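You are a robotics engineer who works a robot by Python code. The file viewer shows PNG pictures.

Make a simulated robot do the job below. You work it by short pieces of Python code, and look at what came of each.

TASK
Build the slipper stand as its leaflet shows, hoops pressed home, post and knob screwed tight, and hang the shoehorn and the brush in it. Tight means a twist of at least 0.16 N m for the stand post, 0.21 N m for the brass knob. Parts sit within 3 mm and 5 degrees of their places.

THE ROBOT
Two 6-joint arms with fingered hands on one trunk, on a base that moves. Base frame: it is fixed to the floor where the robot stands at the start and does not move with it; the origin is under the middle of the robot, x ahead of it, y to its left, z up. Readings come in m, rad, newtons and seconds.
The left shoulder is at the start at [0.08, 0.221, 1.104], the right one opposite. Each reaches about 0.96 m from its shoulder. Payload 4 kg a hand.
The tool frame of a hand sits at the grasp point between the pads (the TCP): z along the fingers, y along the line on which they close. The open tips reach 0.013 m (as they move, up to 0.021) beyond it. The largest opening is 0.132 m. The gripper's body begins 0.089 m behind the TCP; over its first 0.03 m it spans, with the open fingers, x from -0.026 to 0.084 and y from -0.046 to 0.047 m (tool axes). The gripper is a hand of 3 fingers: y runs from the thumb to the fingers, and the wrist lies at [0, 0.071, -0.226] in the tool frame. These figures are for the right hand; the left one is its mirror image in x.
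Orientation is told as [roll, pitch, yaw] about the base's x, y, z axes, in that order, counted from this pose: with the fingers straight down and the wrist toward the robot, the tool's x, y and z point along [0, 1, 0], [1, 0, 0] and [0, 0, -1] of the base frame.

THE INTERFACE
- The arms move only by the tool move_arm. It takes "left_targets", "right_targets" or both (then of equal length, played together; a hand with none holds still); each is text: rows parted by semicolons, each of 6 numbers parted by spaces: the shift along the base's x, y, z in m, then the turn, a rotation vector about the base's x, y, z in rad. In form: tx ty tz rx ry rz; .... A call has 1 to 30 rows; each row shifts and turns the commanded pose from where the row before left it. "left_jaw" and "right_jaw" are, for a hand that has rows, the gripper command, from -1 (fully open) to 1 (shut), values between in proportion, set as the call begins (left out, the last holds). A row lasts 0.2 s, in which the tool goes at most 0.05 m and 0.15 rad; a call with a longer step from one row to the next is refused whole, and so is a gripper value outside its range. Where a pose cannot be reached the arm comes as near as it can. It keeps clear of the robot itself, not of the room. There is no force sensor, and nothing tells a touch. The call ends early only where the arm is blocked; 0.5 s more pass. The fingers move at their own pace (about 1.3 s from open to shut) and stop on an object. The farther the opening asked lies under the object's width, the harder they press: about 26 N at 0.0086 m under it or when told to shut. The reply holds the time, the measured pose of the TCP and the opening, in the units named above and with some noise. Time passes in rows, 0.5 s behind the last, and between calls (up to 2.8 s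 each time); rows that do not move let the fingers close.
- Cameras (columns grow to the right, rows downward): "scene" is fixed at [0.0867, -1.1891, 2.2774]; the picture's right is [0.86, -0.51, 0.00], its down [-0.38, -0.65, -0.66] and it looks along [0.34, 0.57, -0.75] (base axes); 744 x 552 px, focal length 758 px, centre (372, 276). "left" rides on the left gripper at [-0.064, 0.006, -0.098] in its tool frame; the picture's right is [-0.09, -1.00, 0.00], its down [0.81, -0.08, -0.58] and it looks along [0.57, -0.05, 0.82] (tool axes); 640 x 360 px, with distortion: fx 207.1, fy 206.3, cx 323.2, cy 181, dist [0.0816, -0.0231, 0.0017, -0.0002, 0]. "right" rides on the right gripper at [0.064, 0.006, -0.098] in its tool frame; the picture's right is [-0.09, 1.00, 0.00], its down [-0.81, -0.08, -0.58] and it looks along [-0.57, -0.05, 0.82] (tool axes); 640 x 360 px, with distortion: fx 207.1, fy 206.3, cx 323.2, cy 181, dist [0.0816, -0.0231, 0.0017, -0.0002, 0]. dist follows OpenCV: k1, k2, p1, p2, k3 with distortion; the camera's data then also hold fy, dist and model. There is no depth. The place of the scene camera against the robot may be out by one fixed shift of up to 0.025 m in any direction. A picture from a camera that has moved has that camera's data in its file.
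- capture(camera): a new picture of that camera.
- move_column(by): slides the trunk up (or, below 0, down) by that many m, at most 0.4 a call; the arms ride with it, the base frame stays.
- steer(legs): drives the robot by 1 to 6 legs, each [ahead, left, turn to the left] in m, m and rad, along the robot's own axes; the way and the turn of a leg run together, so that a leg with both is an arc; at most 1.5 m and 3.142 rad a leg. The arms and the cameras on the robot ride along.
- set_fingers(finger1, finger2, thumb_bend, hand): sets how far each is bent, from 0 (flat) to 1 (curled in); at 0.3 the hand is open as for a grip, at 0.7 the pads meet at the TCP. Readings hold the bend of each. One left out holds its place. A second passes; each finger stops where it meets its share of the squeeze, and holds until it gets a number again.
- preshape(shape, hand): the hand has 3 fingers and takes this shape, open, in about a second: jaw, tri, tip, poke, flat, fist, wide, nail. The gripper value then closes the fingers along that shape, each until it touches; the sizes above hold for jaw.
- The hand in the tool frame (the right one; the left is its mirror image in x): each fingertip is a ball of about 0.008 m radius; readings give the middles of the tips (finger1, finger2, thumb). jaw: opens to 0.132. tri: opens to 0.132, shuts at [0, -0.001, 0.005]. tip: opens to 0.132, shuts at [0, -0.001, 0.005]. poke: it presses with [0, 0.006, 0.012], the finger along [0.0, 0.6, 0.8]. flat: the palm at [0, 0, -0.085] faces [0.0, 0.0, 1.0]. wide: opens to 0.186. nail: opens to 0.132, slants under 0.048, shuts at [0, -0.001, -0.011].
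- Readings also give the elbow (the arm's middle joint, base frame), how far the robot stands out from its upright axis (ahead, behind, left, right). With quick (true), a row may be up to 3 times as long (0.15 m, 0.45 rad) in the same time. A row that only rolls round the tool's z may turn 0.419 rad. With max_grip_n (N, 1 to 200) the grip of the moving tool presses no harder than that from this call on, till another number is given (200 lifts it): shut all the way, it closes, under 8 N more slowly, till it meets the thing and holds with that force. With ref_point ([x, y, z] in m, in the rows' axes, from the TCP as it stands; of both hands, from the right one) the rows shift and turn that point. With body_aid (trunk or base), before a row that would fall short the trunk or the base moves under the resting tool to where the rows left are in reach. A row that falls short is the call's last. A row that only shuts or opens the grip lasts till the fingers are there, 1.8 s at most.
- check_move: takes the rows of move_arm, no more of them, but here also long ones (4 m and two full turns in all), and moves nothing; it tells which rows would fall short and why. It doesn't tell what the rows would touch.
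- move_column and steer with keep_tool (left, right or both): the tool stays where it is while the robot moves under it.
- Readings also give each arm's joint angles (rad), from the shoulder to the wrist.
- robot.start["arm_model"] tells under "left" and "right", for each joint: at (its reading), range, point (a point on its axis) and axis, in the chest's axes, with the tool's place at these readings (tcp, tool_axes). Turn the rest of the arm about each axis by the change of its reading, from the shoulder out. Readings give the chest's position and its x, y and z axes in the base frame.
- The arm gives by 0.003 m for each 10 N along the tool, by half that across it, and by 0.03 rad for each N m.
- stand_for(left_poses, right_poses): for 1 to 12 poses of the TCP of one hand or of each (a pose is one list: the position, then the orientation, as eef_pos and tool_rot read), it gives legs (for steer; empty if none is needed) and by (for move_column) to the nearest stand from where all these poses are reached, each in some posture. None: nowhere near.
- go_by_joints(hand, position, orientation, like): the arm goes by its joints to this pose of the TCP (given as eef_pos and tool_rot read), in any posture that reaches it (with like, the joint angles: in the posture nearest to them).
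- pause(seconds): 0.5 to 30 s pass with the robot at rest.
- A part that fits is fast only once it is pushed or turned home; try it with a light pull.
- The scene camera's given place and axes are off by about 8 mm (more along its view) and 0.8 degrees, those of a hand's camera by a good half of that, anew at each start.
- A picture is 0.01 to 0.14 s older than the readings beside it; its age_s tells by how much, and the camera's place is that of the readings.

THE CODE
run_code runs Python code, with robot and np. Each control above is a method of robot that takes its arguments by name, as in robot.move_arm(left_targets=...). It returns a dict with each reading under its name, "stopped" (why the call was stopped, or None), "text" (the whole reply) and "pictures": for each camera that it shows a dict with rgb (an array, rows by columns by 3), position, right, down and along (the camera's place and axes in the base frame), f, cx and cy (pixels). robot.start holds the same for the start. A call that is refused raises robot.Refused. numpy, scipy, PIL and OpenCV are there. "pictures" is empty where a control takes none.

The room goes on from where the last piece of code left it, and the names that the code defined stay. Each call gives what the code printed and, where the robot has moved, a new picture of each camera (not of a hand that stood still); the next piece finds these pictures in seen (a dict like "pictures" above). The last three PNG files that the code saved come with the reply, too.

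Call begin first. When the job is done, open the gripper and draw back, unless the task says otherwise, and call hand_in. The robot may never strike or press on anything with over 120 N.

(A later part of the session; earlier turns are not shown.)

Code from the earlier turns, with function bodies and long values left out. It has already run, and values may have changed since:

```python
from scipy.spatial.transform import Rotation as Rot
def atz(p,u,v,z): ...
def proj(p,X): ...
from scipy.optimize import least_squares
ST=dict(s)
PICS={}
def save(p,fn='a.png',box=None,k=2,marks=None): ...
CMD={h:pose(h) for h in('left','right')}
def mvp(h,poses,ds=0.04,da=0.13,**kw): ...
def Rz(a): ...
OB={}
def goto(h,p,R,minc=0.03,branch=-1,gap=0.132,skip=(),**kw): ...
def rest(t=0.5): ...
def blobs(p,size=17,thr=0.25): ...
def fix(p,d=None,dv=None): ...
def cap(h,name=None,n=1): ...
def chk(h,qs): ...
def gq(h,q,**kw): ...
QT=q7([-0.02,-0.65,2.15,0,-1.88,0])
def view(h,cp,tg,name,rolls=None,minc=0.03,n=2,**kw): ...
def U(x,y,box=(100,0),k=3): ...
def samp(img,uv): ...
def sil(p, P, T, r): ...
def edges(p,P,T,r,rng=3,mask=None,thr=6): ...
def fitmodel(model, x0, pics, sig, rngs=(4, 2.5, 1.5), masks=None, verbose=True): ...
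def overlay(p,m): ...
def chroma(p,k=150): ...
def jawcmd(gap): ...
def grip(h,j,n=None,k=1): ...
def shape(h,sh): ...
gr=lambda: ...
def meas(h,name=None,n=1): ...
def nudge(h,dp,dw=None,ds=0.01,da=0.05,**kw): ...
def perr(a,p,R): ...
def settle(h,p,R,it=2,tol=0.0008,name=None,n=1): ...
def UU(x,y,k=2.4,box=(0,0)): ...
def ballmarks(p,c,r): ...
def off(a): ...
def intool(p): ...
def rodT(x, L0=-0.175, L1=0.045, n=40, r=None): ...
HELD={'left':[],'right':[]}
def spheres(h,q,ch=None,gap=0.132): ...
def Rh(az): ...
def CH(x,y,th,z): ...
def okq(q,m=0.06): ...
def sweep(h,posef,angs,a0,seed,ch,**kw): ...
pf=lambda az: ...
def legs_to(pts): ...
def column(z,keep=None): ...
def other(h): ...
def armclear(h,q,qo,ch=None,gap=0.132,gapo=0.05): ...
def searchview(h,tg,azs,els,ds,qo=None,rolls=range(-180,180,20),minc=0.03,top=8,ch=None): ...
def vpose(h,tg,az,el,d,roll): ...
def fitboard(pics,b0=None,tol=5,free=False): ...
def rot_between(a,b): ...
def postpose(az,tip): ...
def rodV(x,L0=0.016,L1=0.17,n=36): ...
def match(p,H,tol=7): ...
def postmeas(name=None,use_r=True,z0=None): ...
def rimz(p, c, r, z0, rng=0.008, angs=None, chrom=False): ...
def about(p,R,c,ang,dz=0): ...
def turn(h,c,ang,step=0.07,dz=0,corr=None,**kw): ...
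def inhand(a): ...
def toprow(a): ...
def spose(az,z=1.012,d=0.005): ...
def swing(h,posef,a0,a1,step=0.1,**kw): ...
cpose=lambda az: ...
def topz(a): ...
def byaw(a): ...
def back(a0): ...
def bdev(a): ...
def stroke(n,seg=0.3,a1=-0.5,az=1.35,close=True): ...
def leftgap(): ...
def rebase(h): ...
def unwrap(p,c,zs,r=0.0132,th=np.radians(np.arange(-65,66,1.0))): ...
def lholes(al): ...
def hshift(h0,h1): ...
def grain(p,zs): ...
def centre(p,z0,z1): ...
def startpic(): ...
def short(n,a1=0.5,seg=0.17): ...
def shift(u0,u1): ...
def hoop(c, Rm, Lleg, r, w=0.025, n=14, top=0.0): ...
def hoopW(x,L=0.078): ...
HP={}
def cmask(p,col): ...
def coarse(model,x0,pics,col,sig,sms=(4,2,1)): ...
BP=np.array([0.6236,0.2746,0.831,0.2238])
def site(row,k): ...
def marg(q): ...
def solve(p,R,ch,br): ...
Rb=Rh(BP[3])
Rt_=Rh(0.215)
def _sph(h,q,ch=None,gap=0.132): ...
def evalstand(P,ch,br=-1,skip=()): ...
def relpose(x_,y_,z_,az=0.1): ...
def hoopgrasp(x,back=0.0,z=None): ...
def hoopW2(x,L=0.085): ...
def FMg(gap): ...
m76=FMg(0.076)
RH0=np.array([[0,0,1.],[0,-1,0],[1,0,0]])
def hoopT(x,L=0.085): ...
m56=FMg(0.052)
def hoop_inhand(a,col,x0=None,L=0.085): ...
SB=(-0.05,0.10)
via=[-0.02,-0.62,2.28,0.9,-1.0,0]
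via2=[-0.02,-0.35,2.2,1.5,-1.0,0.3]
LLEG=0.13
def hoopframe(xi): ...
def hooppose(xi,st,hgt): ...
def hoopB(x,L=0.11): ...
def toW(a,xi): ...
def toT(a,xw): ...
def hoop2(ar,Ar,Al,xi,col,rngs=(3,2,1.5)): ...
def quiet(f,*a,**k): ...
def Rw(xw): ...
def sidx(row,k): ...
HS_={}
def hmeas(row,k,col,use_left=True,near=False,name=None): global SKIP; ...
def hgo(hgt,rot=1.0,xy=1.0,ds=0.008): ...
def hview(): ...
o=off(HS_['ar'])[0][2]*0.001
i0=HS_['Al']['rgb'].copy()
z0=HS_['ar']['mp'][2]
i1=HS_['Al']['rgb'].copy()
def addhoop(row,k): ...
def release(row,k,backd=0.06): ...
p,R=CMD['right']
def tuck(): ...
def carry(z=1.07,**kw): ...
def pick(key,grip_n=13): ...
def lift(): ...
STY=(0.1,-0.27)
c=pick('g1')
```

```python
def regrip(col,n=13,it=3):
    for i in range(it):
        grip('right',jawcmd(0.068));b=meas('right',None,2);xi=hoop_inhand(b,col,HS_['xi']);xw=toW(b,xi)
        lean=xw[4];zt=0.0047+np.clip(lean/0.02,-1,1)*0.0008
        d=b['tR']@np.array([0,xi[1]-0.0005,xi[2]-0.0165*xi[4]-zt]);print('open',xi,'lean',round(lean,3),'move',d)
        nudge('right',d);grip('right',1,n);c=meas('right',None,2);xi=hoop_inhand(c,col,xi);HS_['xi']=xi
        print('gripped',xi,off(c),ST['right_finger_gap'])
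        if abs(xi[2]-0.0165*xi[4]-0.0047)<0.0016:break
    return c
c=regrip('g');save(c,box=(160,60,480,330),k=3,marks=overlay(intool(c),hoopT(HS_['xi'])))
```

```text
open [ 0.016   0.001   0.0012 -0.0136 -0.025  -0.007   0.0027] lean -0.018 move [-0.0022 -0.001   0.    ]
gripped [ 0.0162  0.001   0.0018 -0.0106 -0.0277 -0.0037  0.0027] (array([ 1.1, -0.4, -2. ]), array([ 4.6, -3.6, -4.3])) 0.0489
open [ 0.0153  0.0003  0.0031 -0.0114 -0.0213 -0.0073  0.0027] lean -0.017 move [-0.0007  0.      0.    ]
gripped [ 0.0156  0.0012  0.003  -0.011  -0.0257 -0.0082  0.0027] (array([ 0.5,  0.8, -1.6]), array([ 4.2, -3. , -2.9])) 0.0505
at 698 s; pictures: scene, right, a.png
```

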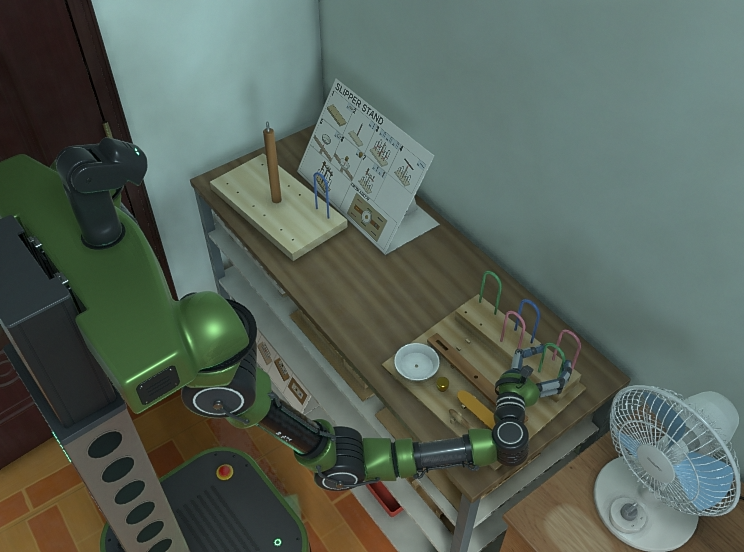

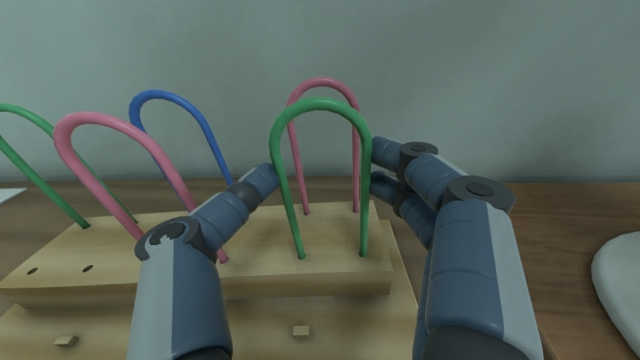

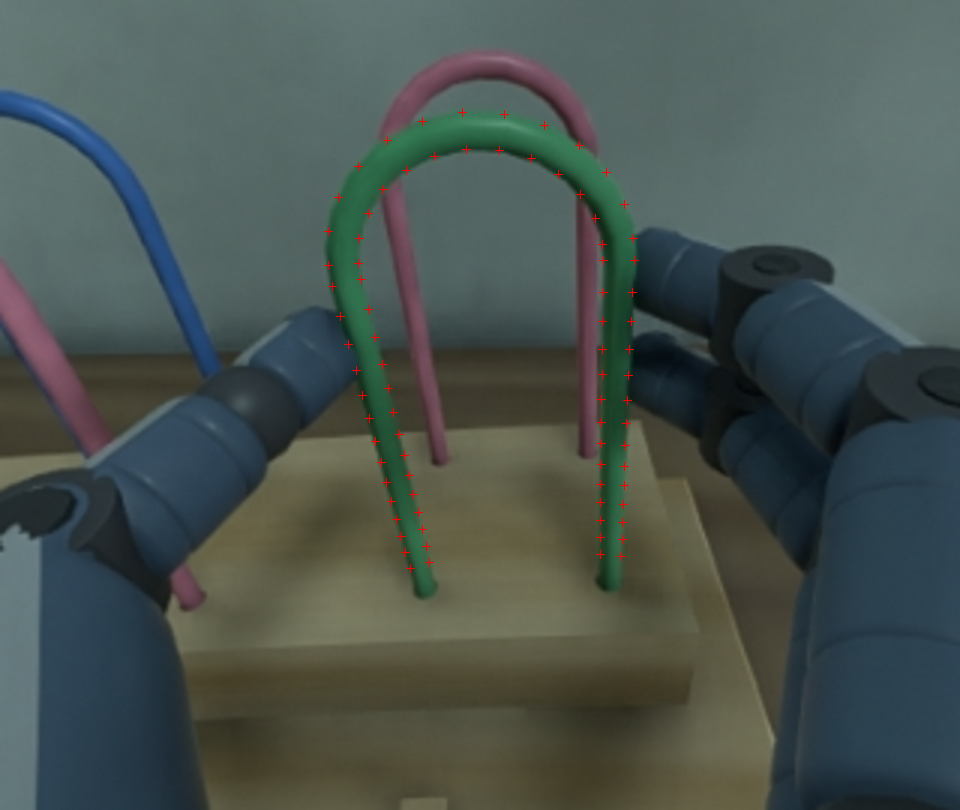

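```python
lift();carry(1.16,gap=0.056,ds=0.035,minc=0.015)
legs_to([SB]);d=meas('right',None,2);HS_['xi']=hoop_inhand(d,'g',HS_['xi'],0.105);print(HS_['xi'])
qr=solve(site(1,0)+[0,0,0.94],Rb,None,-1);print(qr)
for o in searchview('left',site(1,0)+[0,0,0.85],[-1.1,-0.9,-0.7,-0.5],[0.4,0.6],[0.24,0.3],qr,minc=0.02):print(o)
```

```text
lifted [ 0.0156  0.0014  0.0016 -0.0138 -0.0315 -0.006   0.0027] 0.0502
base [-0.0529, 0.1048, 0.174] [0.618, 0.29, 0.293, 0.349]
[ 0.0118  0.0009  0.0015 -0.0149 -0.033  -0.0233  0.0026]
[-0.4055  0.3236  0.      1.4895  0.9798 -0.4188  0.6333]
(-1.1, 0.6, 0.24, -140, [0.04, 0.39, 1.76, 0.5, -0.96, 2.86], 0.032, 0.039)
(-1.1, 0.6, 0.24, -120, [0.09, 0.32, 1.76, 0.92, -0.84, 2.32], 0.021, 0.026)
(-0.9, 0.6, 0.24, -120, [-0.01, 0.22, 1.89, 0.54, -0.7, 2.63], 0.021, 0.025)
(-0.9, 0.6, 0.3, -180, [0.02, 0.57, 1.79, -0.0, -1.56, -2.63], 0.03, 0.044)
(-0.9, 0.6, 0.3, -160, [0.02, 0.44, 1.92, 0.07, -1.32, -2.87], 0.031, 0.057)
(-0.9, 0.6, 0.3, -120, [0.09, 0.21, 2.02, 0.61, -0.84, 2.62], 0.025, 0.064)
(-0.9, 0.6, 0.3, 160, [0.05, 0.69, 1.61, -0.01, -1.76, -2.42], 0.029, 0.036)
(-0.7, 0.4, 0.3, -180, [0.04, 0.34, 1.99, -0.03, -1.43, -2.38], 0.041, 0.039)
(-0.7, 0.4, 0.3, -160, [0.01, 0.21, 2.08, -0.05, -1.13, -2.58], 0.044, 0.056)
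(-0.7, 0.4, 0.3, -140, [-0.0, 0.09, 2.11, 0.03, -0.78, -2.86], 0.026, 0.072)
(-0.7, 0.4, 0.3, 160, [0.09, 0.45, 1.86, 0.04, -1.67, -2.18], 0.023, 0.028)
(-0.7, 0.6, 0.3, -180, [-0.06, 0.51, 1.91, -0.2, -1.63, -2.44], 0.06, 0.021)
(-0.7, 0.6, 0.3, -160, [-0.08, 0.38, 2.02, -0.2, -1.37, -2.66], 0.062, 0.036)
(-0.7, 0.6, 0.3, -100, [0.02, 0.05, 2.1, 0.7, -0.6, 2.28], 0.045, 0.053)
(-0.7, 0.6, 0.3, -80, [0.11, 0.02, 2.02, 1.33, -0.71, 1.51], 0.022, 0.043)
(-0.5, 0.4, 0.3, -160, [-0.15, 0.16, 2.15, -0.4, -1.21, -2.31], 0.052, 0.037)
(-0.5, 0.4, 0.3, -140, [-0.19, 0.04, 2.17, -0.48, -0.87, -2.45], 0.034, 0.055)
(-0.5, 0.6, 0.3, -140, [-0.24, 0.23, 2.14, -0.48, -1.15, -2.65], 0.068, 0.034)
(-0.5, 0.6, 0.3, -100, [-0.17, -0.01, 2.17, -0.05, -0.49, 2.9], 0.047, 0.037)
(-0.5, 0.6, 0.3, -80, [-0.07, -0.07, 2.12, 0.88, -0.4, 1.81], 0.036, 0.023)
at 710 s; pictures: scene, right, left
```

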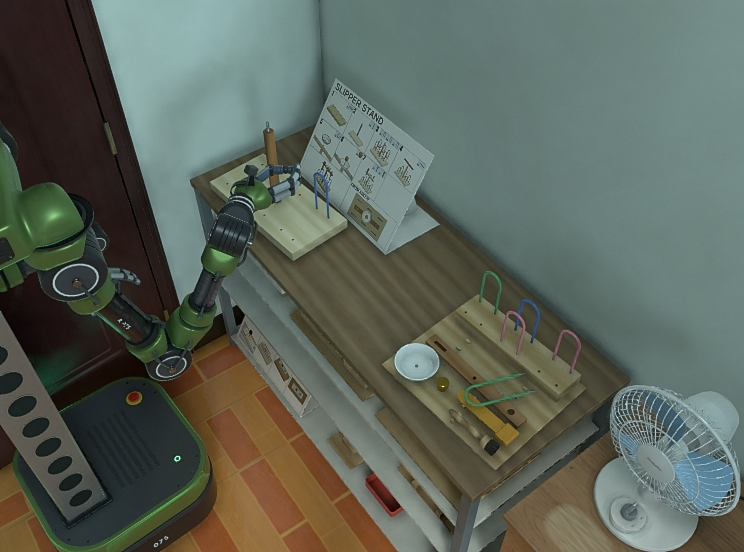

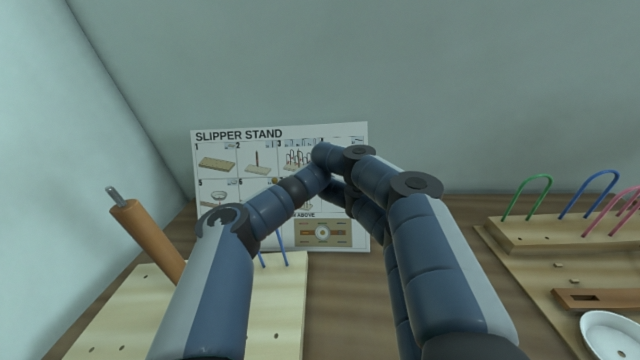

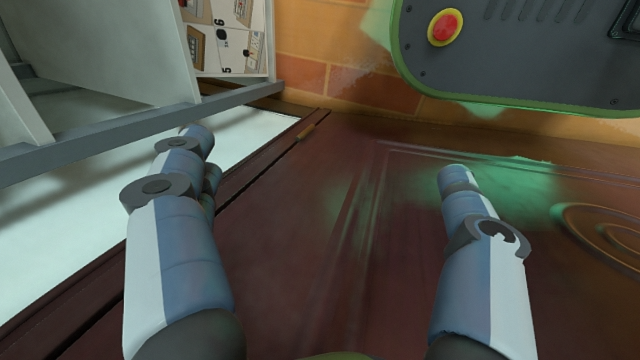

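```python
HELD['right']=[];grip('right',jawcmd(0.132));legs_to([STY])
a=view('right',[0.66,-0.52,1.08],[0.79,-0.56,0.83],'f1',[0,15,-15,30,45],skip=('hoops',))
b=view('right',[0.70,-0.44,1.04],[0.79,-0.56,0.83],'f2',[0,15,-15,30,45,60],skip=('hoops',))
for x_,f_ in((a,'a.png'),(b,'b.png')):
    if x_:save(x_,f_,box=(170,30,490,330),k=4)
```

```text
base [0.0997, -0.2685, 0.169] [0.62, 0.29, 0.293, 0.349]
no view f1
at 717 s; pictures: scene, right, left, b.png
```

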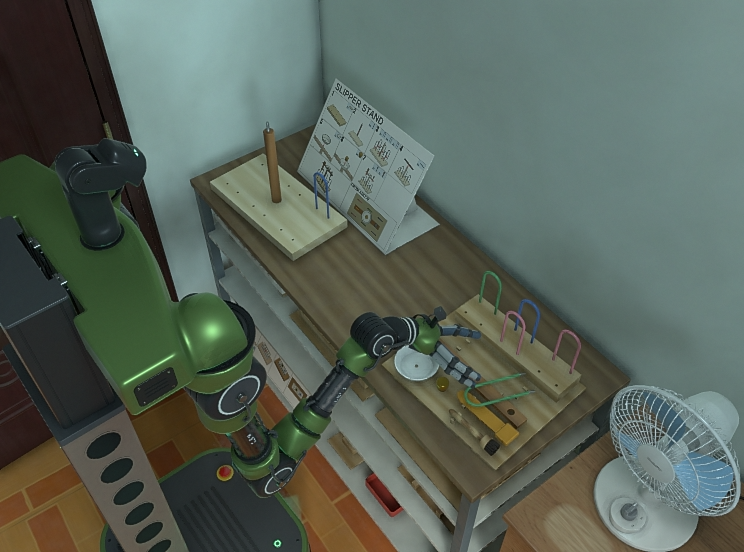

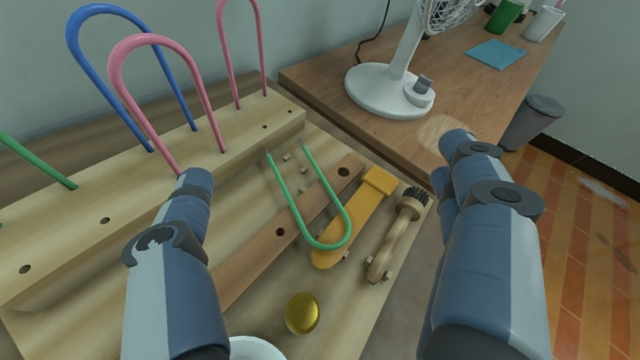

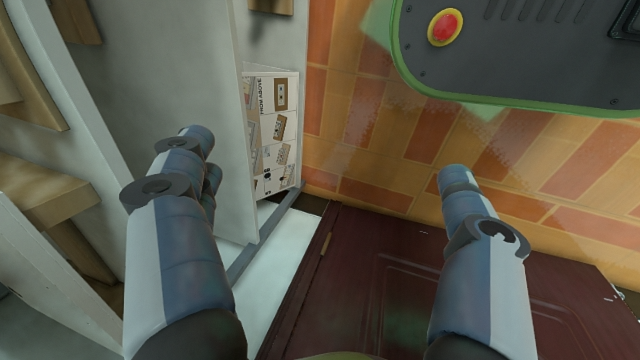

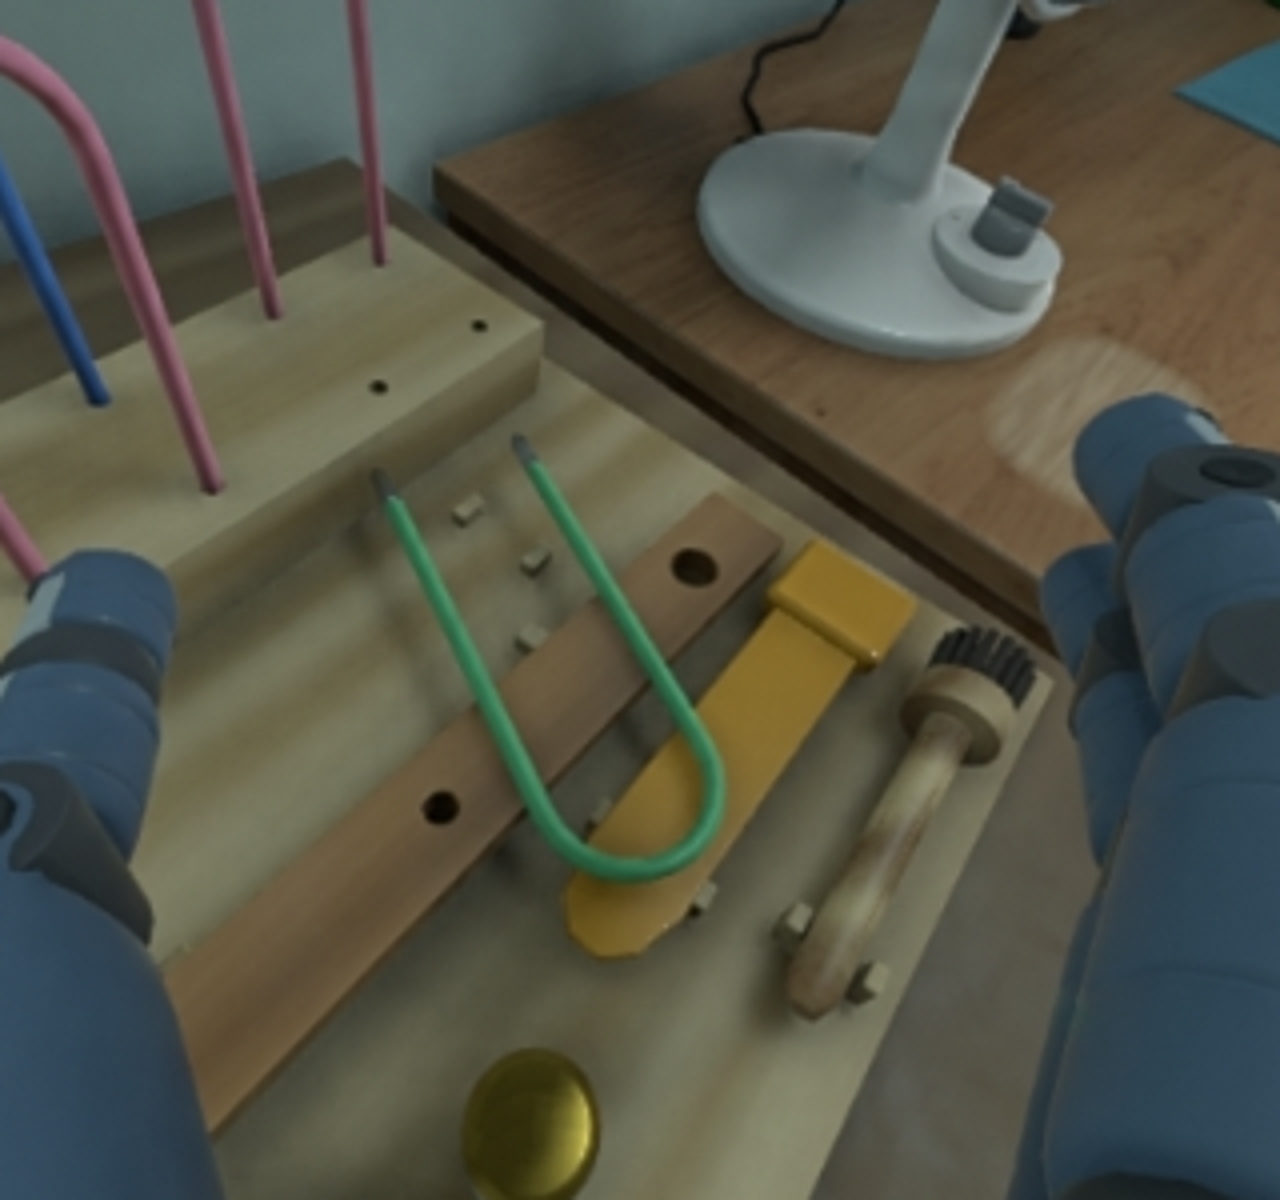

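```python
def approach(key):
    col=key[0];x_=HP[key].copy();x_[2]=0.9392;x_[3]=0.22;x_[4:6]=0
    grip('right',jawcmd(0.076))
    p,R=hoopgrasp(x_,0.045);goto('right',p+[0,0,0.03],R,gap=0.076,skip=('hoops',),minc=0.012)
    a=meas('right',None,1)
    p,R=hoopgrasp(x_,0.003);mvp('right',[(p-0.04*R[:,2],R),(p,R)],0.015)
    b=meas('right',None,2);pics=[fix(a),fix(b)];sg=[0.003,0.003,0.002,0.03,0.03,0.02,0.0002]
    mod=lambda x:hoopW(x,0.085)
    x2=coarse(mod,[*x_[:6],0.0026],pics,col,sg,(2,1));x2=fitmodel(mod,x2,[chroma(q) for q in pics],sg,rngs=(2,1.5),masks=[m76,m76]);print('hoop',x2)
    HS_.update(xi=toT(b,x2),col=col);return b
def legz(xi):
    c,Rm=hoopframe(xi);f=lambda s_,x_:(c+s_*0.025*Rm[:,1]+(x_-c[0])*Rm[:,2])[2]
    return np.round(np.array([f(1,0),f(-1,0.012),f(-1,-0.012)])*1000,1)
def look(n=1,L=0.085,tag=''):
    a=cap('right',None,n);xi=hoop_inhand(a,HS_['col'],HS_['xi'],L);HS_['xi']=xi
    print(tag,'t',ST['time'],'legz',legz(xi),'x,y',np.round(xi[:2]*1000,1),'rot',xi[3:6].round(3),'gap',ST['right_finger_gap']);return a
def align(zt,yaw=-0.024,it=2):
    for i in range(it):
        rest();b=look(2,tag='open');xi=HS_['xi'];c,Rm=hoopframe(xi);want=np.array([0.0165,0.0005,zt])
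        dz=c[2]-0.0165*xi[4]-zt;dyaw=xi[3]-yaw
        if abs(dz)<0.0005 and abs(c[1]-0.0005)<0.001 and abs(dyaw)<0.015:break
        nudge('right',b['tR']@np.array([c[0]-0.0165,c[1]-0.0005,dz]),[0,0,dyaw*0.8])
approach('p1');grip('right',jawcmd(0.064));align(0.0055,it=3)
grip('right',1,4);rest();look(2,tag='grip4');print(ST['right_fingertips'])
nudge('right',[0,0,0.02],ds=0.004);look(2,tag='up')
for i in range(4): rest(3);look(2)
```

```text
n 137 med 0.2211916922991735
hoop [ 0.8853 -0.4586  0.9382  0.2324  0.0256 -0.0038  0.003 ]
open t 725.6 legz [6.4 7.2 7. ] x,y [15.8 -0.8] rot [ 0.014  0.008 -0.008] gap 0.0638
open t 726.9 legz [6.1 5.5 5.1] x,y [15.8  0.3] rot [-0.015  0.015 -0.009] gap 0.0638
grip4 t 728.6 legz [6.  5.1 4.8] x,y [15.8  0.7] rot [-0.022  0.013 -0.007] gap 0.0521
[[0.0118, 0.0338, 0.0049], [-0.0124, 0.0343, 0.0055], [-0.0002, -0.0347, 0.0042]]
up t 730.2 legz [6.1 4.7 4.4] x,y [15.6  0.7] rot [-0.03   0.013 -0.005] gap 0.052
 t 733.2 legz [6.1 4.8 4.4] x,y [15.6  0.7] rot [-0.03   0.015 -0.006] gap 0.052
 t 736.2 legz [6.1 4.8 4.5] x,y [15.6  0.7] rot [-0.03   0.013 -0.005] gap 0.052
 t 739.2 legz [6.1 4.7 4.4] x,y [15.6  0.7] rot [-0.031  0.013 -0.005] gap 0.052
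 t 742.2 legz [6.2 4.7 4.4] x,y [15.6  0.7] rot [-0.032  0.014 -0.005] gap 0.052
at 742 s; pictures: scene, right
```

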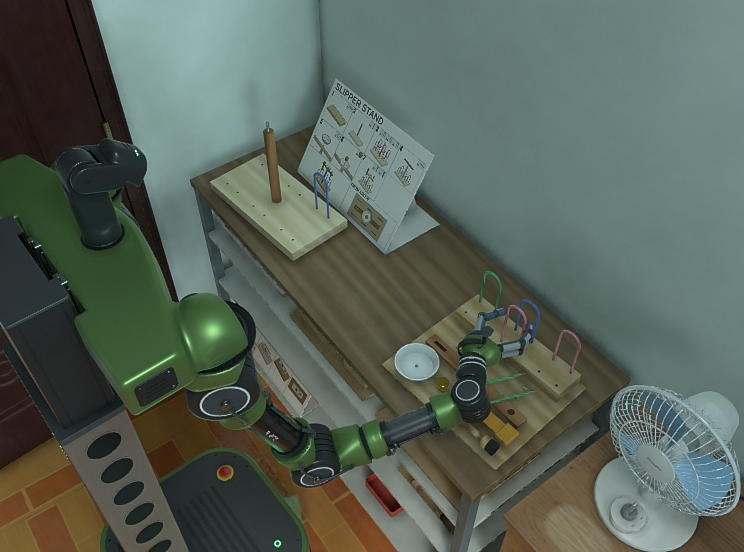

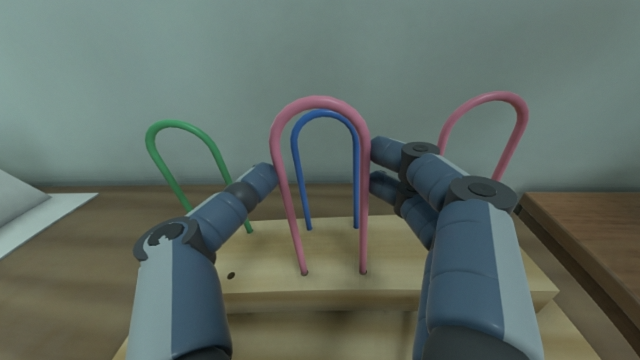

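```python
nudge('right',[0,0,-0.02],ds=0.004);grip('right',jawcmd(0.064));align(0.0025,it=3)
grip('right',1,4);rest();look(2,tag='grip4');print(ST['right_fingertips'])
nudge('right',[0,0,0.02],ds=0.004);look(2,tag='up')
for i in range(2): rest(3);look(2)
for i in range(2):
    p,R=CMD['right'];mvp('right',[(p-[0,0,0.012],R),(p,R)]*3,0.012);look(2,tag='wiggle')
print(ST['right_fingertips'],ST['right_bend'])
```

```text
open t 745.1 legz [5.4 4.7 4.3] x,y [16.1  0.7] rot [-0.017  0.017 -0.01 ] gap 0.0632
open t 746.3 legz [2.8 1.8 1.3] x,y [16.6  0.8] rot [-0.027  0.02  -0.004] gap 0.0632
grip4 t 748.0 legz [-0.5 -1.6 -1.3] x,y [16.6  1.4] rot [-0.02  -0.012 -0.   ] gap 0.0475
[[0.0118, 0.0308, 0.0052], [-0.0123, 0.0308, 0.0053], [0.0, -0.033, 0.0038]]
up t 749.6 legz [-1.9 -3.7 -3.3] x,y [17.5  1.9] rot [-0.031 -0.016  0.006] gap 0.0433
 t 752.6 legz [-2.4 -4.1 -3.6] x,y [17.5  2.2] rot [-0.029 -0.02   0.007] gap 0.0428
 t 755.6 legz [-4.1 -2.7 -2.1] x,y [17.3  2.8] rot [ 0.034 -0.026  0.008] gap 0.0428
wiggle t 757.3 legz [-4.9 -2.8 -2.2] x,y [17.4  3.5] rot [ 0.047 -0.026  0.011] gap 0.0428
wiggle t 758.9 legz [-4.5 -2.9 -2.2] x,y [18.1  3. ] rot [ 0.039 -0.028  0.011] gap 0.0429
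[[0.0111, 0.0264, 0.0053], [-0.0118, 0.0291, 0.0055], [-0.0001, -0.031, 0.0037]] [0.59, 0.57, 0.57]
at 759 s; pictures: scene, right
```

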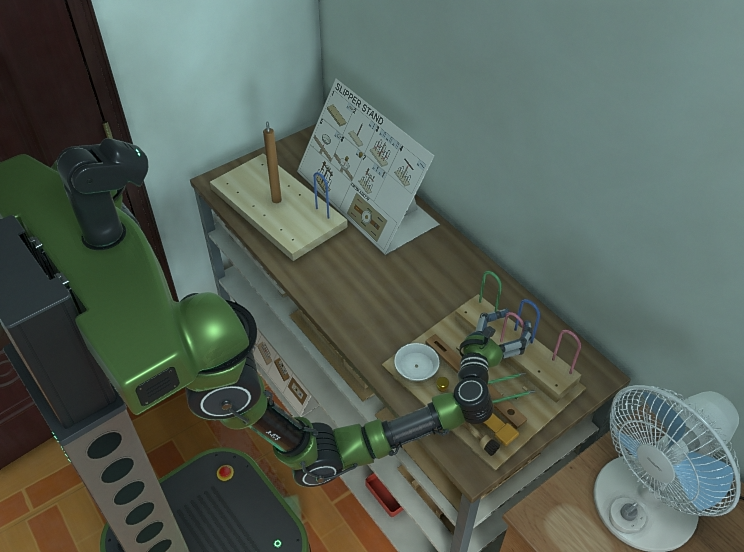

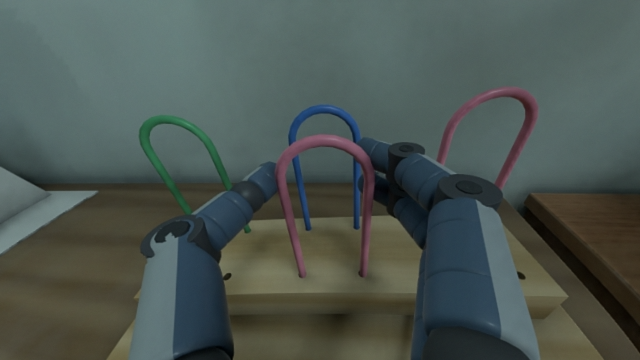

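```python
grip('right',jawcmd(0.066));nudge('right',np.array([0,0,-0.02])-0.005*Rt_[:,2],ds=0.004)
HS_['xi']=np.array([0.0165,0.0005,0.004,-0.02,-0.02,0,0.003]);rest();a=cap('right',None,2)
HS_['xi']=coarse(lambda x:hoopT(x,0.085),HS_['xi'],[intool(a)],'p',[0.004,0.003,0.004,0.03,0.03,0.02,0.0002],(3,2,1))
align(0.0078,it=3)
grip('right',1,4);rest();look(2,tag='grip4');print(ST['right_fingertips'])
nudge('right',[0,0,0.02],ds=0.004);look(2,tag='up')
for i in range(2): rest(3);look(2)
for i in range(2):
    p,R=CMD['right'];mvp('right',[(p-[0,0,0.012],R),(p,R)]*3,0.012);look(2,tag='wiggle')
```

```text
open t 762.6 legz [5.1 3.6 3.8] x,y [16.3  0.3] rot [-0.029 -0.01  -0.008] gap 0.0666
open t 763.6 legz [7.7 6.2 6.5] x,y [16.2  0.5] rot [-0.026 -0.012 -0.008] gap 0.0666
open t 764.7 legz [8.8 7.4 7.7] x,y [16.7  0.8] rot [-0.024 -0.013 -0.008] gap 0.0666
grip4 t 766.5 legz [9.1 7.  7.3] x,y [16.9 -0. ] rot [-0.04  -0.014 -0.008] gap 0.0513
[[0.0113, 0.0345, 0.0051], [-0.0113, 0.0335, 0.0042], [-0.0002, -0.0346, 0.0039]]
up t 767.9 legz [9.6 7.3 7.5] x,y [16.6 -0.3] rot [-0.045 -0.008 -0.01 ] gap 0.0513
 t 770.9 legz [9.4 7.  7.3] x,y [16.8 -0.2] rot [-0.046 -0.014 -0.006] gap 0.0513
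 t 773.9 legz [9.5 7.  7.3] x,y [16.7 -0.2] rot [-0.047 -0.016 -0.006] gap 0.0513
wiggle t 775.6 legz [9.5 7.  7.2] x,y [16.7 -0.3] rot [-0.049 -0.012 -0.009] gap 0.0513
wiggle t 777.2 legz [9.5 7.  7.3] x,y [16.7 -0.3] rot [-0.047 -0.012 -0.008] gap 0.0513
at 777 s; pictures: scene, right
```

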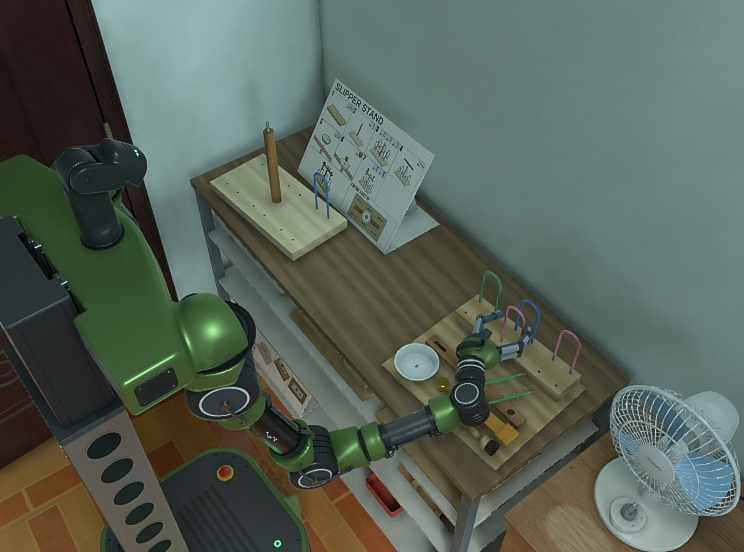

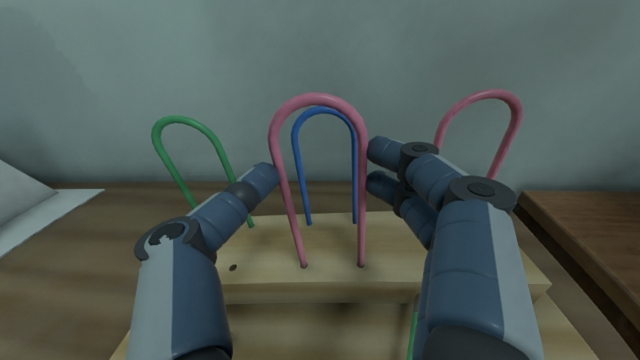

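```python
def paintline(b,xi,rng=0.009):
    c,Rm=hoopframe(xi);img=np.asarray(chroma(b)['rgb']);out=[]
    ts=np.arange(-0.117+rng,-0.117-rng,-0.0001)
    for s_ in(1,-1):
        uv=proj(b,c+s_*0.025*Rm[:,1]+ts[:,None]*Rm[:,2]);v=samp(img,uv)
        ref=v[:25].mean(0);end=v[-40:].mean(0);d=end-ref
        if np.linalg.norm(d)<15:return None
        f=(v-ref)@d/(d@d);k=np.argmax(f>0.5);out.append((s_,uv[k],ts[k]))
    return out
a0=PICS['hb0'];xi0=np.array([0.0173,0.0009,0.0047,-0.0735,-0.0411,-0.002,0.0025]);print(paintline(intool(a0),xi0))
LC=float(np.mean([o[2] for o in paintline(intool(a0),xi0)]))
def hoop_inhand2(a,col,x0):
    b=intool(a);x=hoop_inhand(a,col,x0,0.108);pl=paintline(b,x)
    if pl is None: print('no paint line');return x
    cb=chroma(b);E=[edges(cb,P,T,r,1.5,m56) for P,T,r in hoopT(x,0.108)]
    def rs(x):
        o=[]
        for (P,T,r),ee in zip(hoopT(x,0.108),E):
            if not ee:continue
            uv=[proj(b,S) for S in sil(b,P,T,r)];o.append([(uv[sd][i]-u)@n/0.3 for sd,i,u,n in ee])
        c,Rm=hoopframe(x)
        for s_,u,_ in pl:o.append([(proj(b,c+s_*0.025*Rm[:,1]+LC*Rm[:,2])[0,1]-u[1])/0.15])
        return np.concatenate(o)
    return least_squares(rs,x,x_scale=[0.004,0.003,0.003,0.04,0.05,0.03,0.0003],loss='soft_l1').x
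for n_ in('h1d','h1e','hb0'):print(n_,hoop_inhand2(PICS[n_],'b',xi0+[0,0,0,0,0.03,0,0]))
nudge('right',[0,0,-0.02],ds=0.004);grip('right',jawcmd(0.064));align(0.0066,-0.005,it=3)
grip('right',1,5);rest();look(2,tag='grip')
nudge('right',[0,0,0.04],ds=0.004);look(2,0.105,'out');rest(3);a=look(2,0.105);print(hoop_inhand2(a,'p',HS_['xi']))
```

```text
[(1, array([304.7934, 264.8362]), np.float64(-0.1182000000000003)), (-1, array([361.3793, 266.9067]), np.float64(-0.12020000000000036))]
h1d [ 0.0175  0.0006  0.0055 -0.0677  0.0219 -0.0052  0.0027]
h1e [ 0.0175  0.0005  0.0053 -0.0683  0.0051 -0.0065  0.0027]
hb0 [ 0.0175  0.0005  0.0041 -0.0889 -0.0429 -0.0022  0.0026]
open t 780.0 legz [9.8 8.2 8.4] x,y [17.3  0.8] rot [-0.03  -0.006 -0.008] gap 0.0626
open t 781.1 legz [6.3 6.4 6.5] x,y [16.7  0.2] rot [ 0.003 -0.005 -0.01 ] gap 0.0626
grip t 783.0 legz [6.  6.5 6.8] x,y [16.5  0.4] rot [ 0.013 -0.015 -0.009] gap 0.0522
out t 785.4 legz [5.8 3.9 4.8] x,y [16.6  0.6] rot [-0.03  -0.037 -0.001] gap 0.052
 t 788.4 legz [5.9 3.7 4.6] x,y [16.6  0.6] rot [-0.034 -0.036 -0.001] gap 0.052
[ 0.0166  0.0006  0.0043 -0.0459 -0.0351 -0.0001  0.0029]
at 788 s; pictures: scene, right
```

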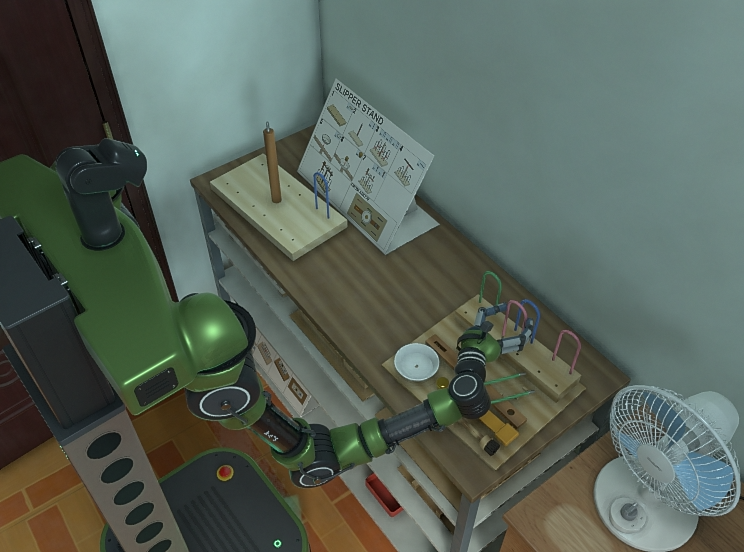

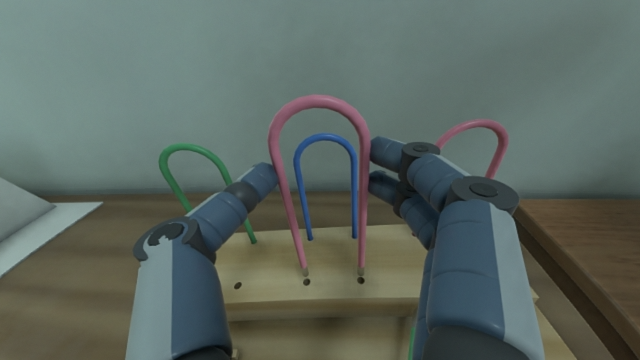

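```python
def tipsW(a,xi):
    xw=toW(a,xi);return xw,xw[:3]-LLEG*Rw(xw)[:,2]
a=meas('right',None,2);xi=hoop_inhand2(a,'p',HS_['xi']);xw,tip=tipsW(a,xi);A_=fix(a);bl=blobs(a,15,0.25)
hs=[atz(A_,*bl[np.argmin(np.linalg.norm(bl[:,:2]-u,axis=1)),:2],0.8418) for u in((307,282),(361,280))];print(hs,tip,xw)
hc=(hs[0]+hs[1])/2;dv=hs[0]-hs[1];yaw=np.arctan2(-dv[0],dv[1]);print(yaw,np.linalg.norm(dv))
HS_.update(tip=tip,st=hc,w=Rot.from_matrix(Rz(yaw)@Rw(xw).T).as_rotvec(),ar=a);a['mp']=a['tp'];hgo(0.002,0.8)
a=meas('right',None,2);xi=hoop_inhand2(a,'p',xi);xw,tip=tipsW(a,xi);print((tip-hc)*1000,xw);save(a,box=(270,230,400,310),k=8)
```

```text
[array([ 0.8634, -0.3728,  0.8418]), array([ 0.8634, -0.3728,  0.8418])] [ 0.884  -0.461   0.8498] [ 0.8801 -0.462   0.9797  0.1865 -0.031   0.0024  0.0029]
-0.0 0.0
[1.2157 1.2889 0.6135] [ 0.8621 -0.3709  0.9724  0.0376 -0.0189 -0.0052  0.0029]
at 792 s; pictures: scene, right, a.png
```

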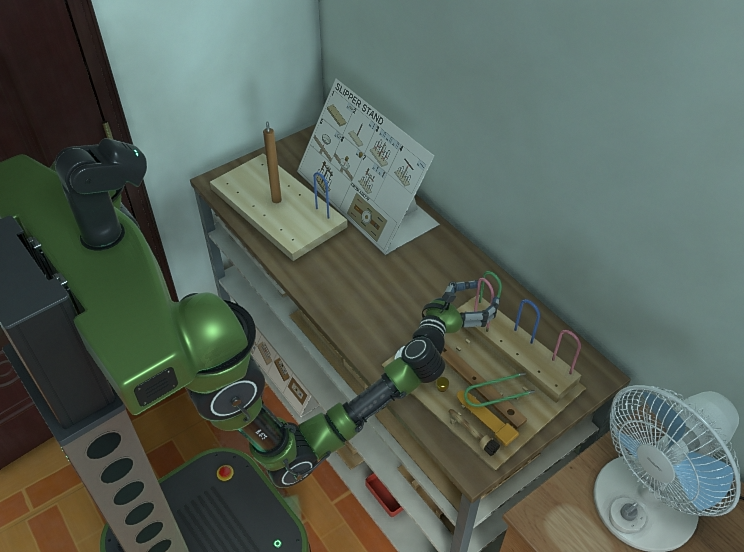

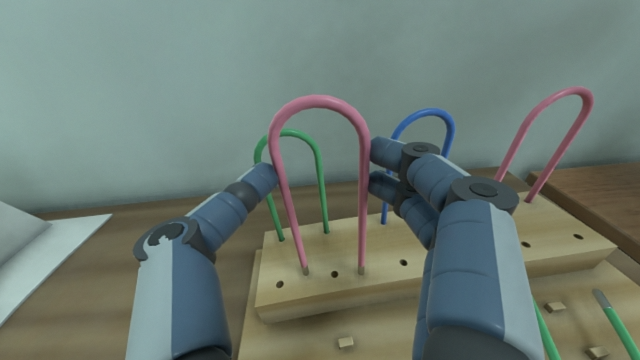

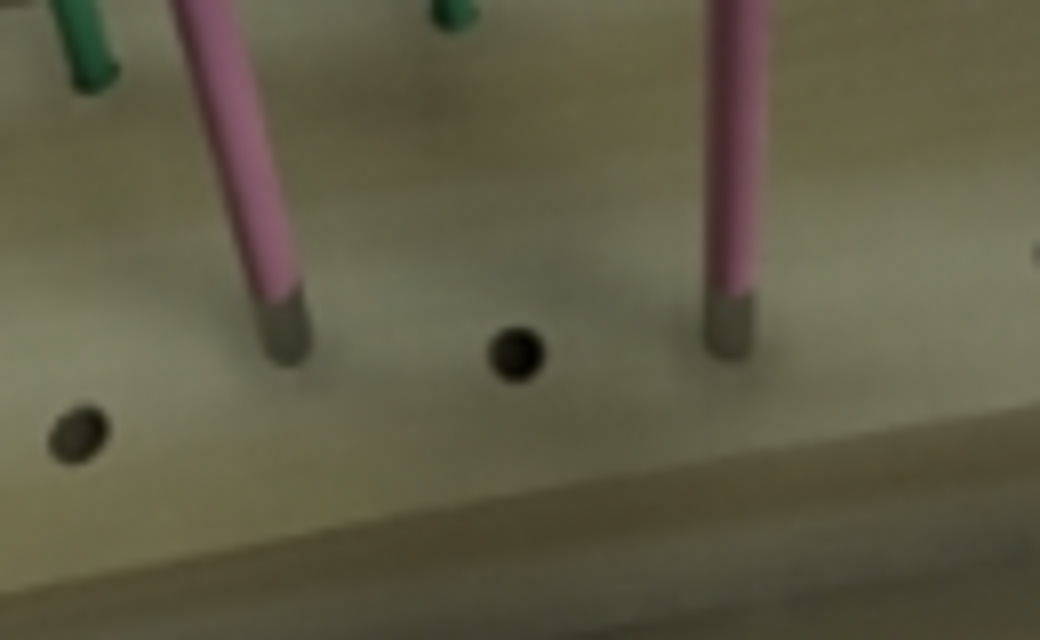

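```python
def hgo(hgt,rot=1.0,xy=1.0,ds=0.008,lim=0.012):
    p,R=CMD['right'];Q=Rot.from_rotvec(HS_['w']*rot).as_matrix();arm=HS_['tip']-HS_['ar']['mp']
    d=HS_['st']+[0,0,hgt]-HS_['tip'];d[:2]*=xy
    if np.linalg.norm(d[:2])>lim or np.linalg.norm(HS_['w'])>0.25: raise Exception('too far %s %s'%(d,HS_['w']))
    mvp('right',[(p+d+arm-Q@arm,Q@R)],ds,0.03)
A_=fix(a);hs=[atz(A_,*U(*u,(270,230),8),0.8418) for u in((79,435),(517,354))];print(hs)
hc=(hs[0]+hs[1])/2;dv=hs[0]-hs[1];yaw=np.arctan2(-dv[0],dv[1]);print(yaw,np.linalg.norm(dv));yaw=0.219
def blockmeas(hc,col):
    a=meas('right',None,2);xi=hoop_inhand2(a,col,HS_['xi']);HS_['xi']=xi;xw,tip=tipsW(a,xi);a['mp']=a['tp']
    HS_.update(tip=tip,st=hc,w=Rot.from_matrix(Rz(0.219)@Rw(xw).T).as_rotvec(),ar=a);print('tip',(Rz(0.219).T@(tip-hc)*1000).round(1),'w',HS_['w'].round(3),legz(xi));return a
HS_['xi']=xi;nudge('right',[0,0,0.005]);blockmeas(hc,'p');hgo(0.006,1,lim=0.035);blockmeas(hc,'p');hgo(0.002,0.7);a=blockmeas(hc,'p');save(a,box=(270,230,400,310),k=8)
```

```text
[array([ 0.854 , -0.3235,  0.8418]), array([ 0.8645, -0.3723,  0.8418])]
0.2122429816879147 0.04990730443280864
tip [ -1.5 -23.6   5.7] w [-0.001  0.013  0.18 ] [5.9 3.2 4. ]
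tip [ 0.1 -0.9  7.7] w [-0.    -0.003  0.007] [6.1 3.1 4. ]
tip [-0.6  0.1  1.4] w [-0.    -0.002  0.005] [6.  3.  3.9]
at 797 s; pictures: scene, right, a.png
```

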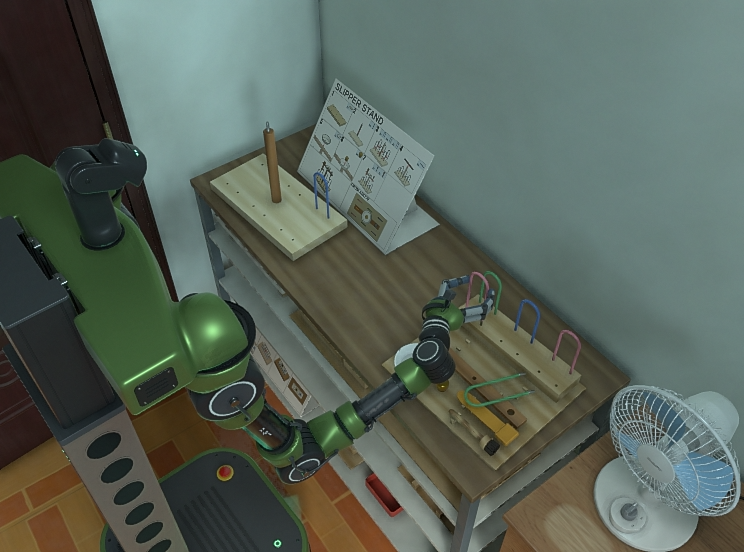

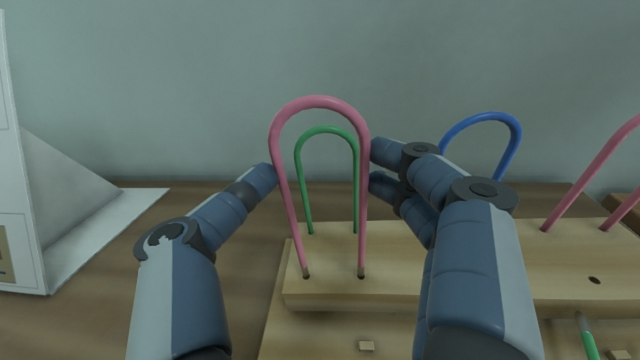

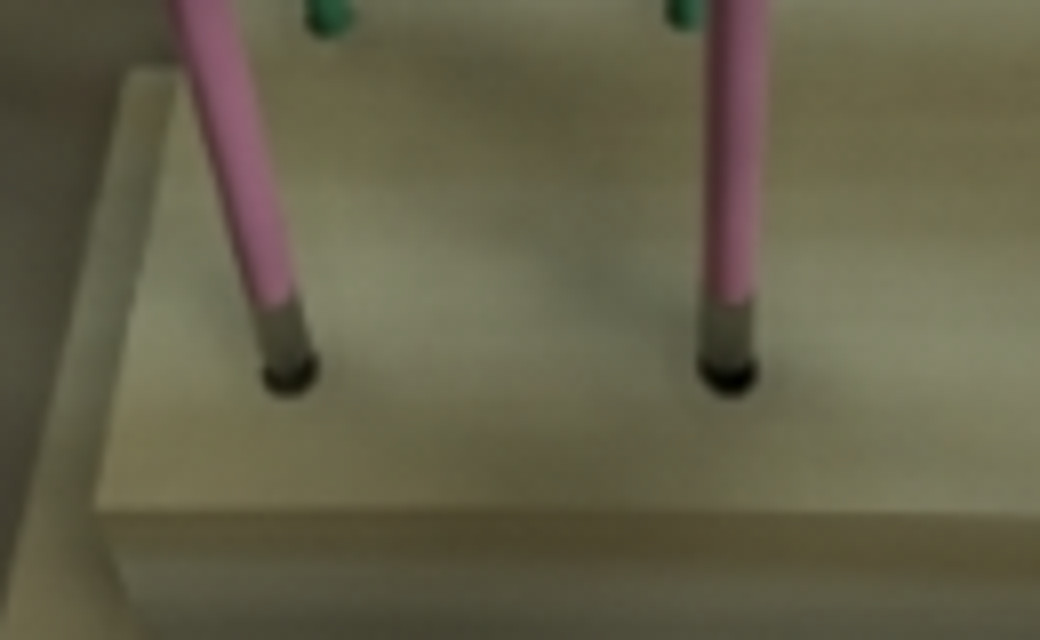

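```python
hgo(-0.006,0.5,0.6,0.003);look(1,0.09,'in6');nudge('right',[0,0,-0.025],ds=0.005);look(1,tag='down')
def grasp(zt=0.0078,n=5):
    grip('right',jawcmd(0.064));align(zt,0.0,it=3)
    grip('right',1,n);rest();look(2,tag='grip')
    for dz in(0.012,0.012,0.016):
        nudge('right',[0,0,dz],ds=0.004);a=look(2,0.09,'up')
    rest(2);a=cap('right',None,2);HS_['xi']=hoop_inhand2(a,HS_['col'],HS_['xi']);z=legz(HS_['xi']);print('out',z,HS_['xi']);return z.min()>4.8 and z.max()<10.2
print(grasp())
```

```text
in6 t 797.9 legz [6.  3.6 4. ] x,y [16.4  0.5] rot [-0.044 -0.017 -0.003] gap 0.0523
down t 799.2 legz [6.  3.1 3.5] x,y [16.5  0.6] rot [-0.054 -0.017  0.001] gap 0.0523
open t 800.9 legz [1.2 7.2 7.6] x,y [15.9  0.8] rot [ 0.125 -0.017 -0.009] gap 0.0632
open t 802.6 legz [-3.5  1.3  1.7] x,y [17.2 -0.1] rot [ 0.1   -0.015 -0.01 ] gap 0.0633
open t 804.0 legz [2.8 2.8 3.4] x,y [18.4 -0.4] rot [ 0.007 -0.024 -0.004] gap 0.0633
grip t 809.7 legz [-0.   0.6  2.3] x,y [18.9  1.4] rot [ 0.03  -0.069 -0.01 ] gap 0.0
up t 810.6 legz [0.1 0.6 2.2] x,y [19.   1.2] rot [ 0.026 -0.067 -0.003] gap 0.0
up t 811.5 legz [1.8 3.  3.7] x,y [18.2  0.7] rot [ 0.03  -0.029  0.   ] gap 0.0
up t 812.8 legz [2.4 2.7 4.8] x,y [18.2  0.3] rot [ 0.028 -0.087 -0.021] gap 0.0
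no paint line
out [3.1 2.5 5.9] [ 0.0181  0.0008  0.0011  0.026  -0.1384 -0.0248  0.0026]
False
at 815 s; pictures: scene, right
```

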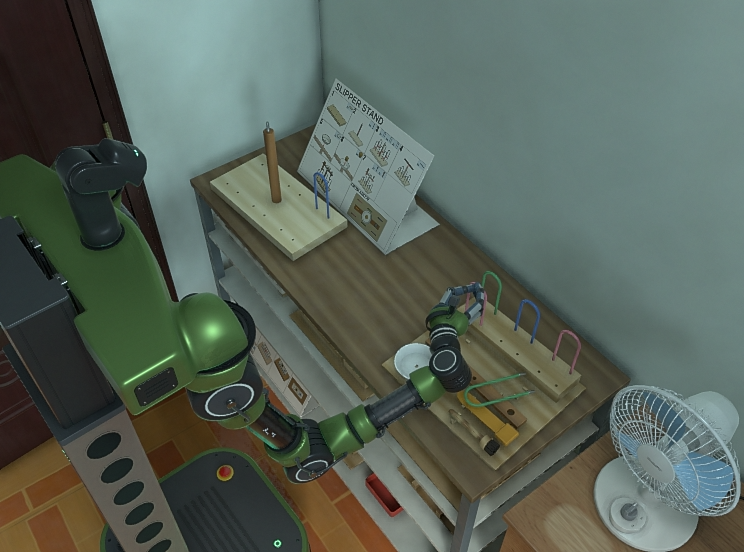

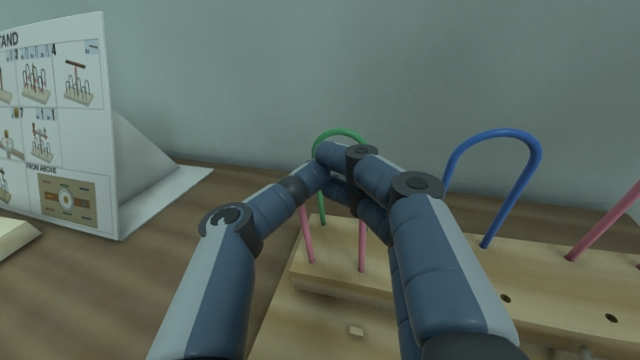

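```python
p,R=CMD['right'];mvp('right',[(p-0.03*Rt_[:,2],R)],0.015);grip('right',jawcmd(0.076))
_hin=hoop_inhand
def support(b,x,col,L,mask):
    P=np.vstack([P for P,T,r in hoopT(x,L)]);uv=np.round(proj(b,P)).astype(int);uv=np.clip(uv,0,[639,359])
    m=cmask(b,col)[uv[:,1],uv[:,0]];ok=mask[uv[:,1],uv[:,0]]==0;return float((m[ok]>0.3).mean()),float((m[-13:]>0.3).mean())
def hoop_inhand(a,col,x0=None,L=0.085):
    b=intool(a);x0=np.array([0.0165,0,0.006,0,0,0,0.0027] if x0 is None else x0,float)
    x=_hin(a,col,x0,L);sp=support(b,x,col,L,m56)
    if min(sp)<0.9 or np.abs(x-x0)[:3].max()>0.0025 or abs(x[3]-x0[3])>0.04:
        xc=coarse(lambda x:hoopT(x,L),x0,[b],col,[0.006,0.004,0.004,0.04,0.04,0.02,0.0001],(6,3,1.5))
        x=_hin(a,col,_hin(a,col,xc,L),L);sp=support(b,x,col,L,m56)
        if min(sp)<0.75: raise Exception('hoop not found %s %s'%(sp,x))
    return x
HP['p1']=np.array([0.859,-0.348,0.9392,0.22,0,0,0.003])
b=approach('p1');print(legz(HS_['xi']),HS_['xi'],support(intool(b),HS_['xi'],'p',0.085,m56));save(b,box=(160,60,480,330),k=3,marks=overlay(intool(b),hoopT(HS_['xi'])))
```

```text
n 165 med 0.3701535581906667
hoop [ 0.8577 -0.3481  0.9393  0.2621  0.0144 -0.0042  0.0028]
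[3.8 6.  5.7] [ 0.0156 -0.      0.005   0.0413  0.0104 -0.0033  0.0028] (1.0, 1.0)
at 820 s; pictures: scene, right, a.png
```

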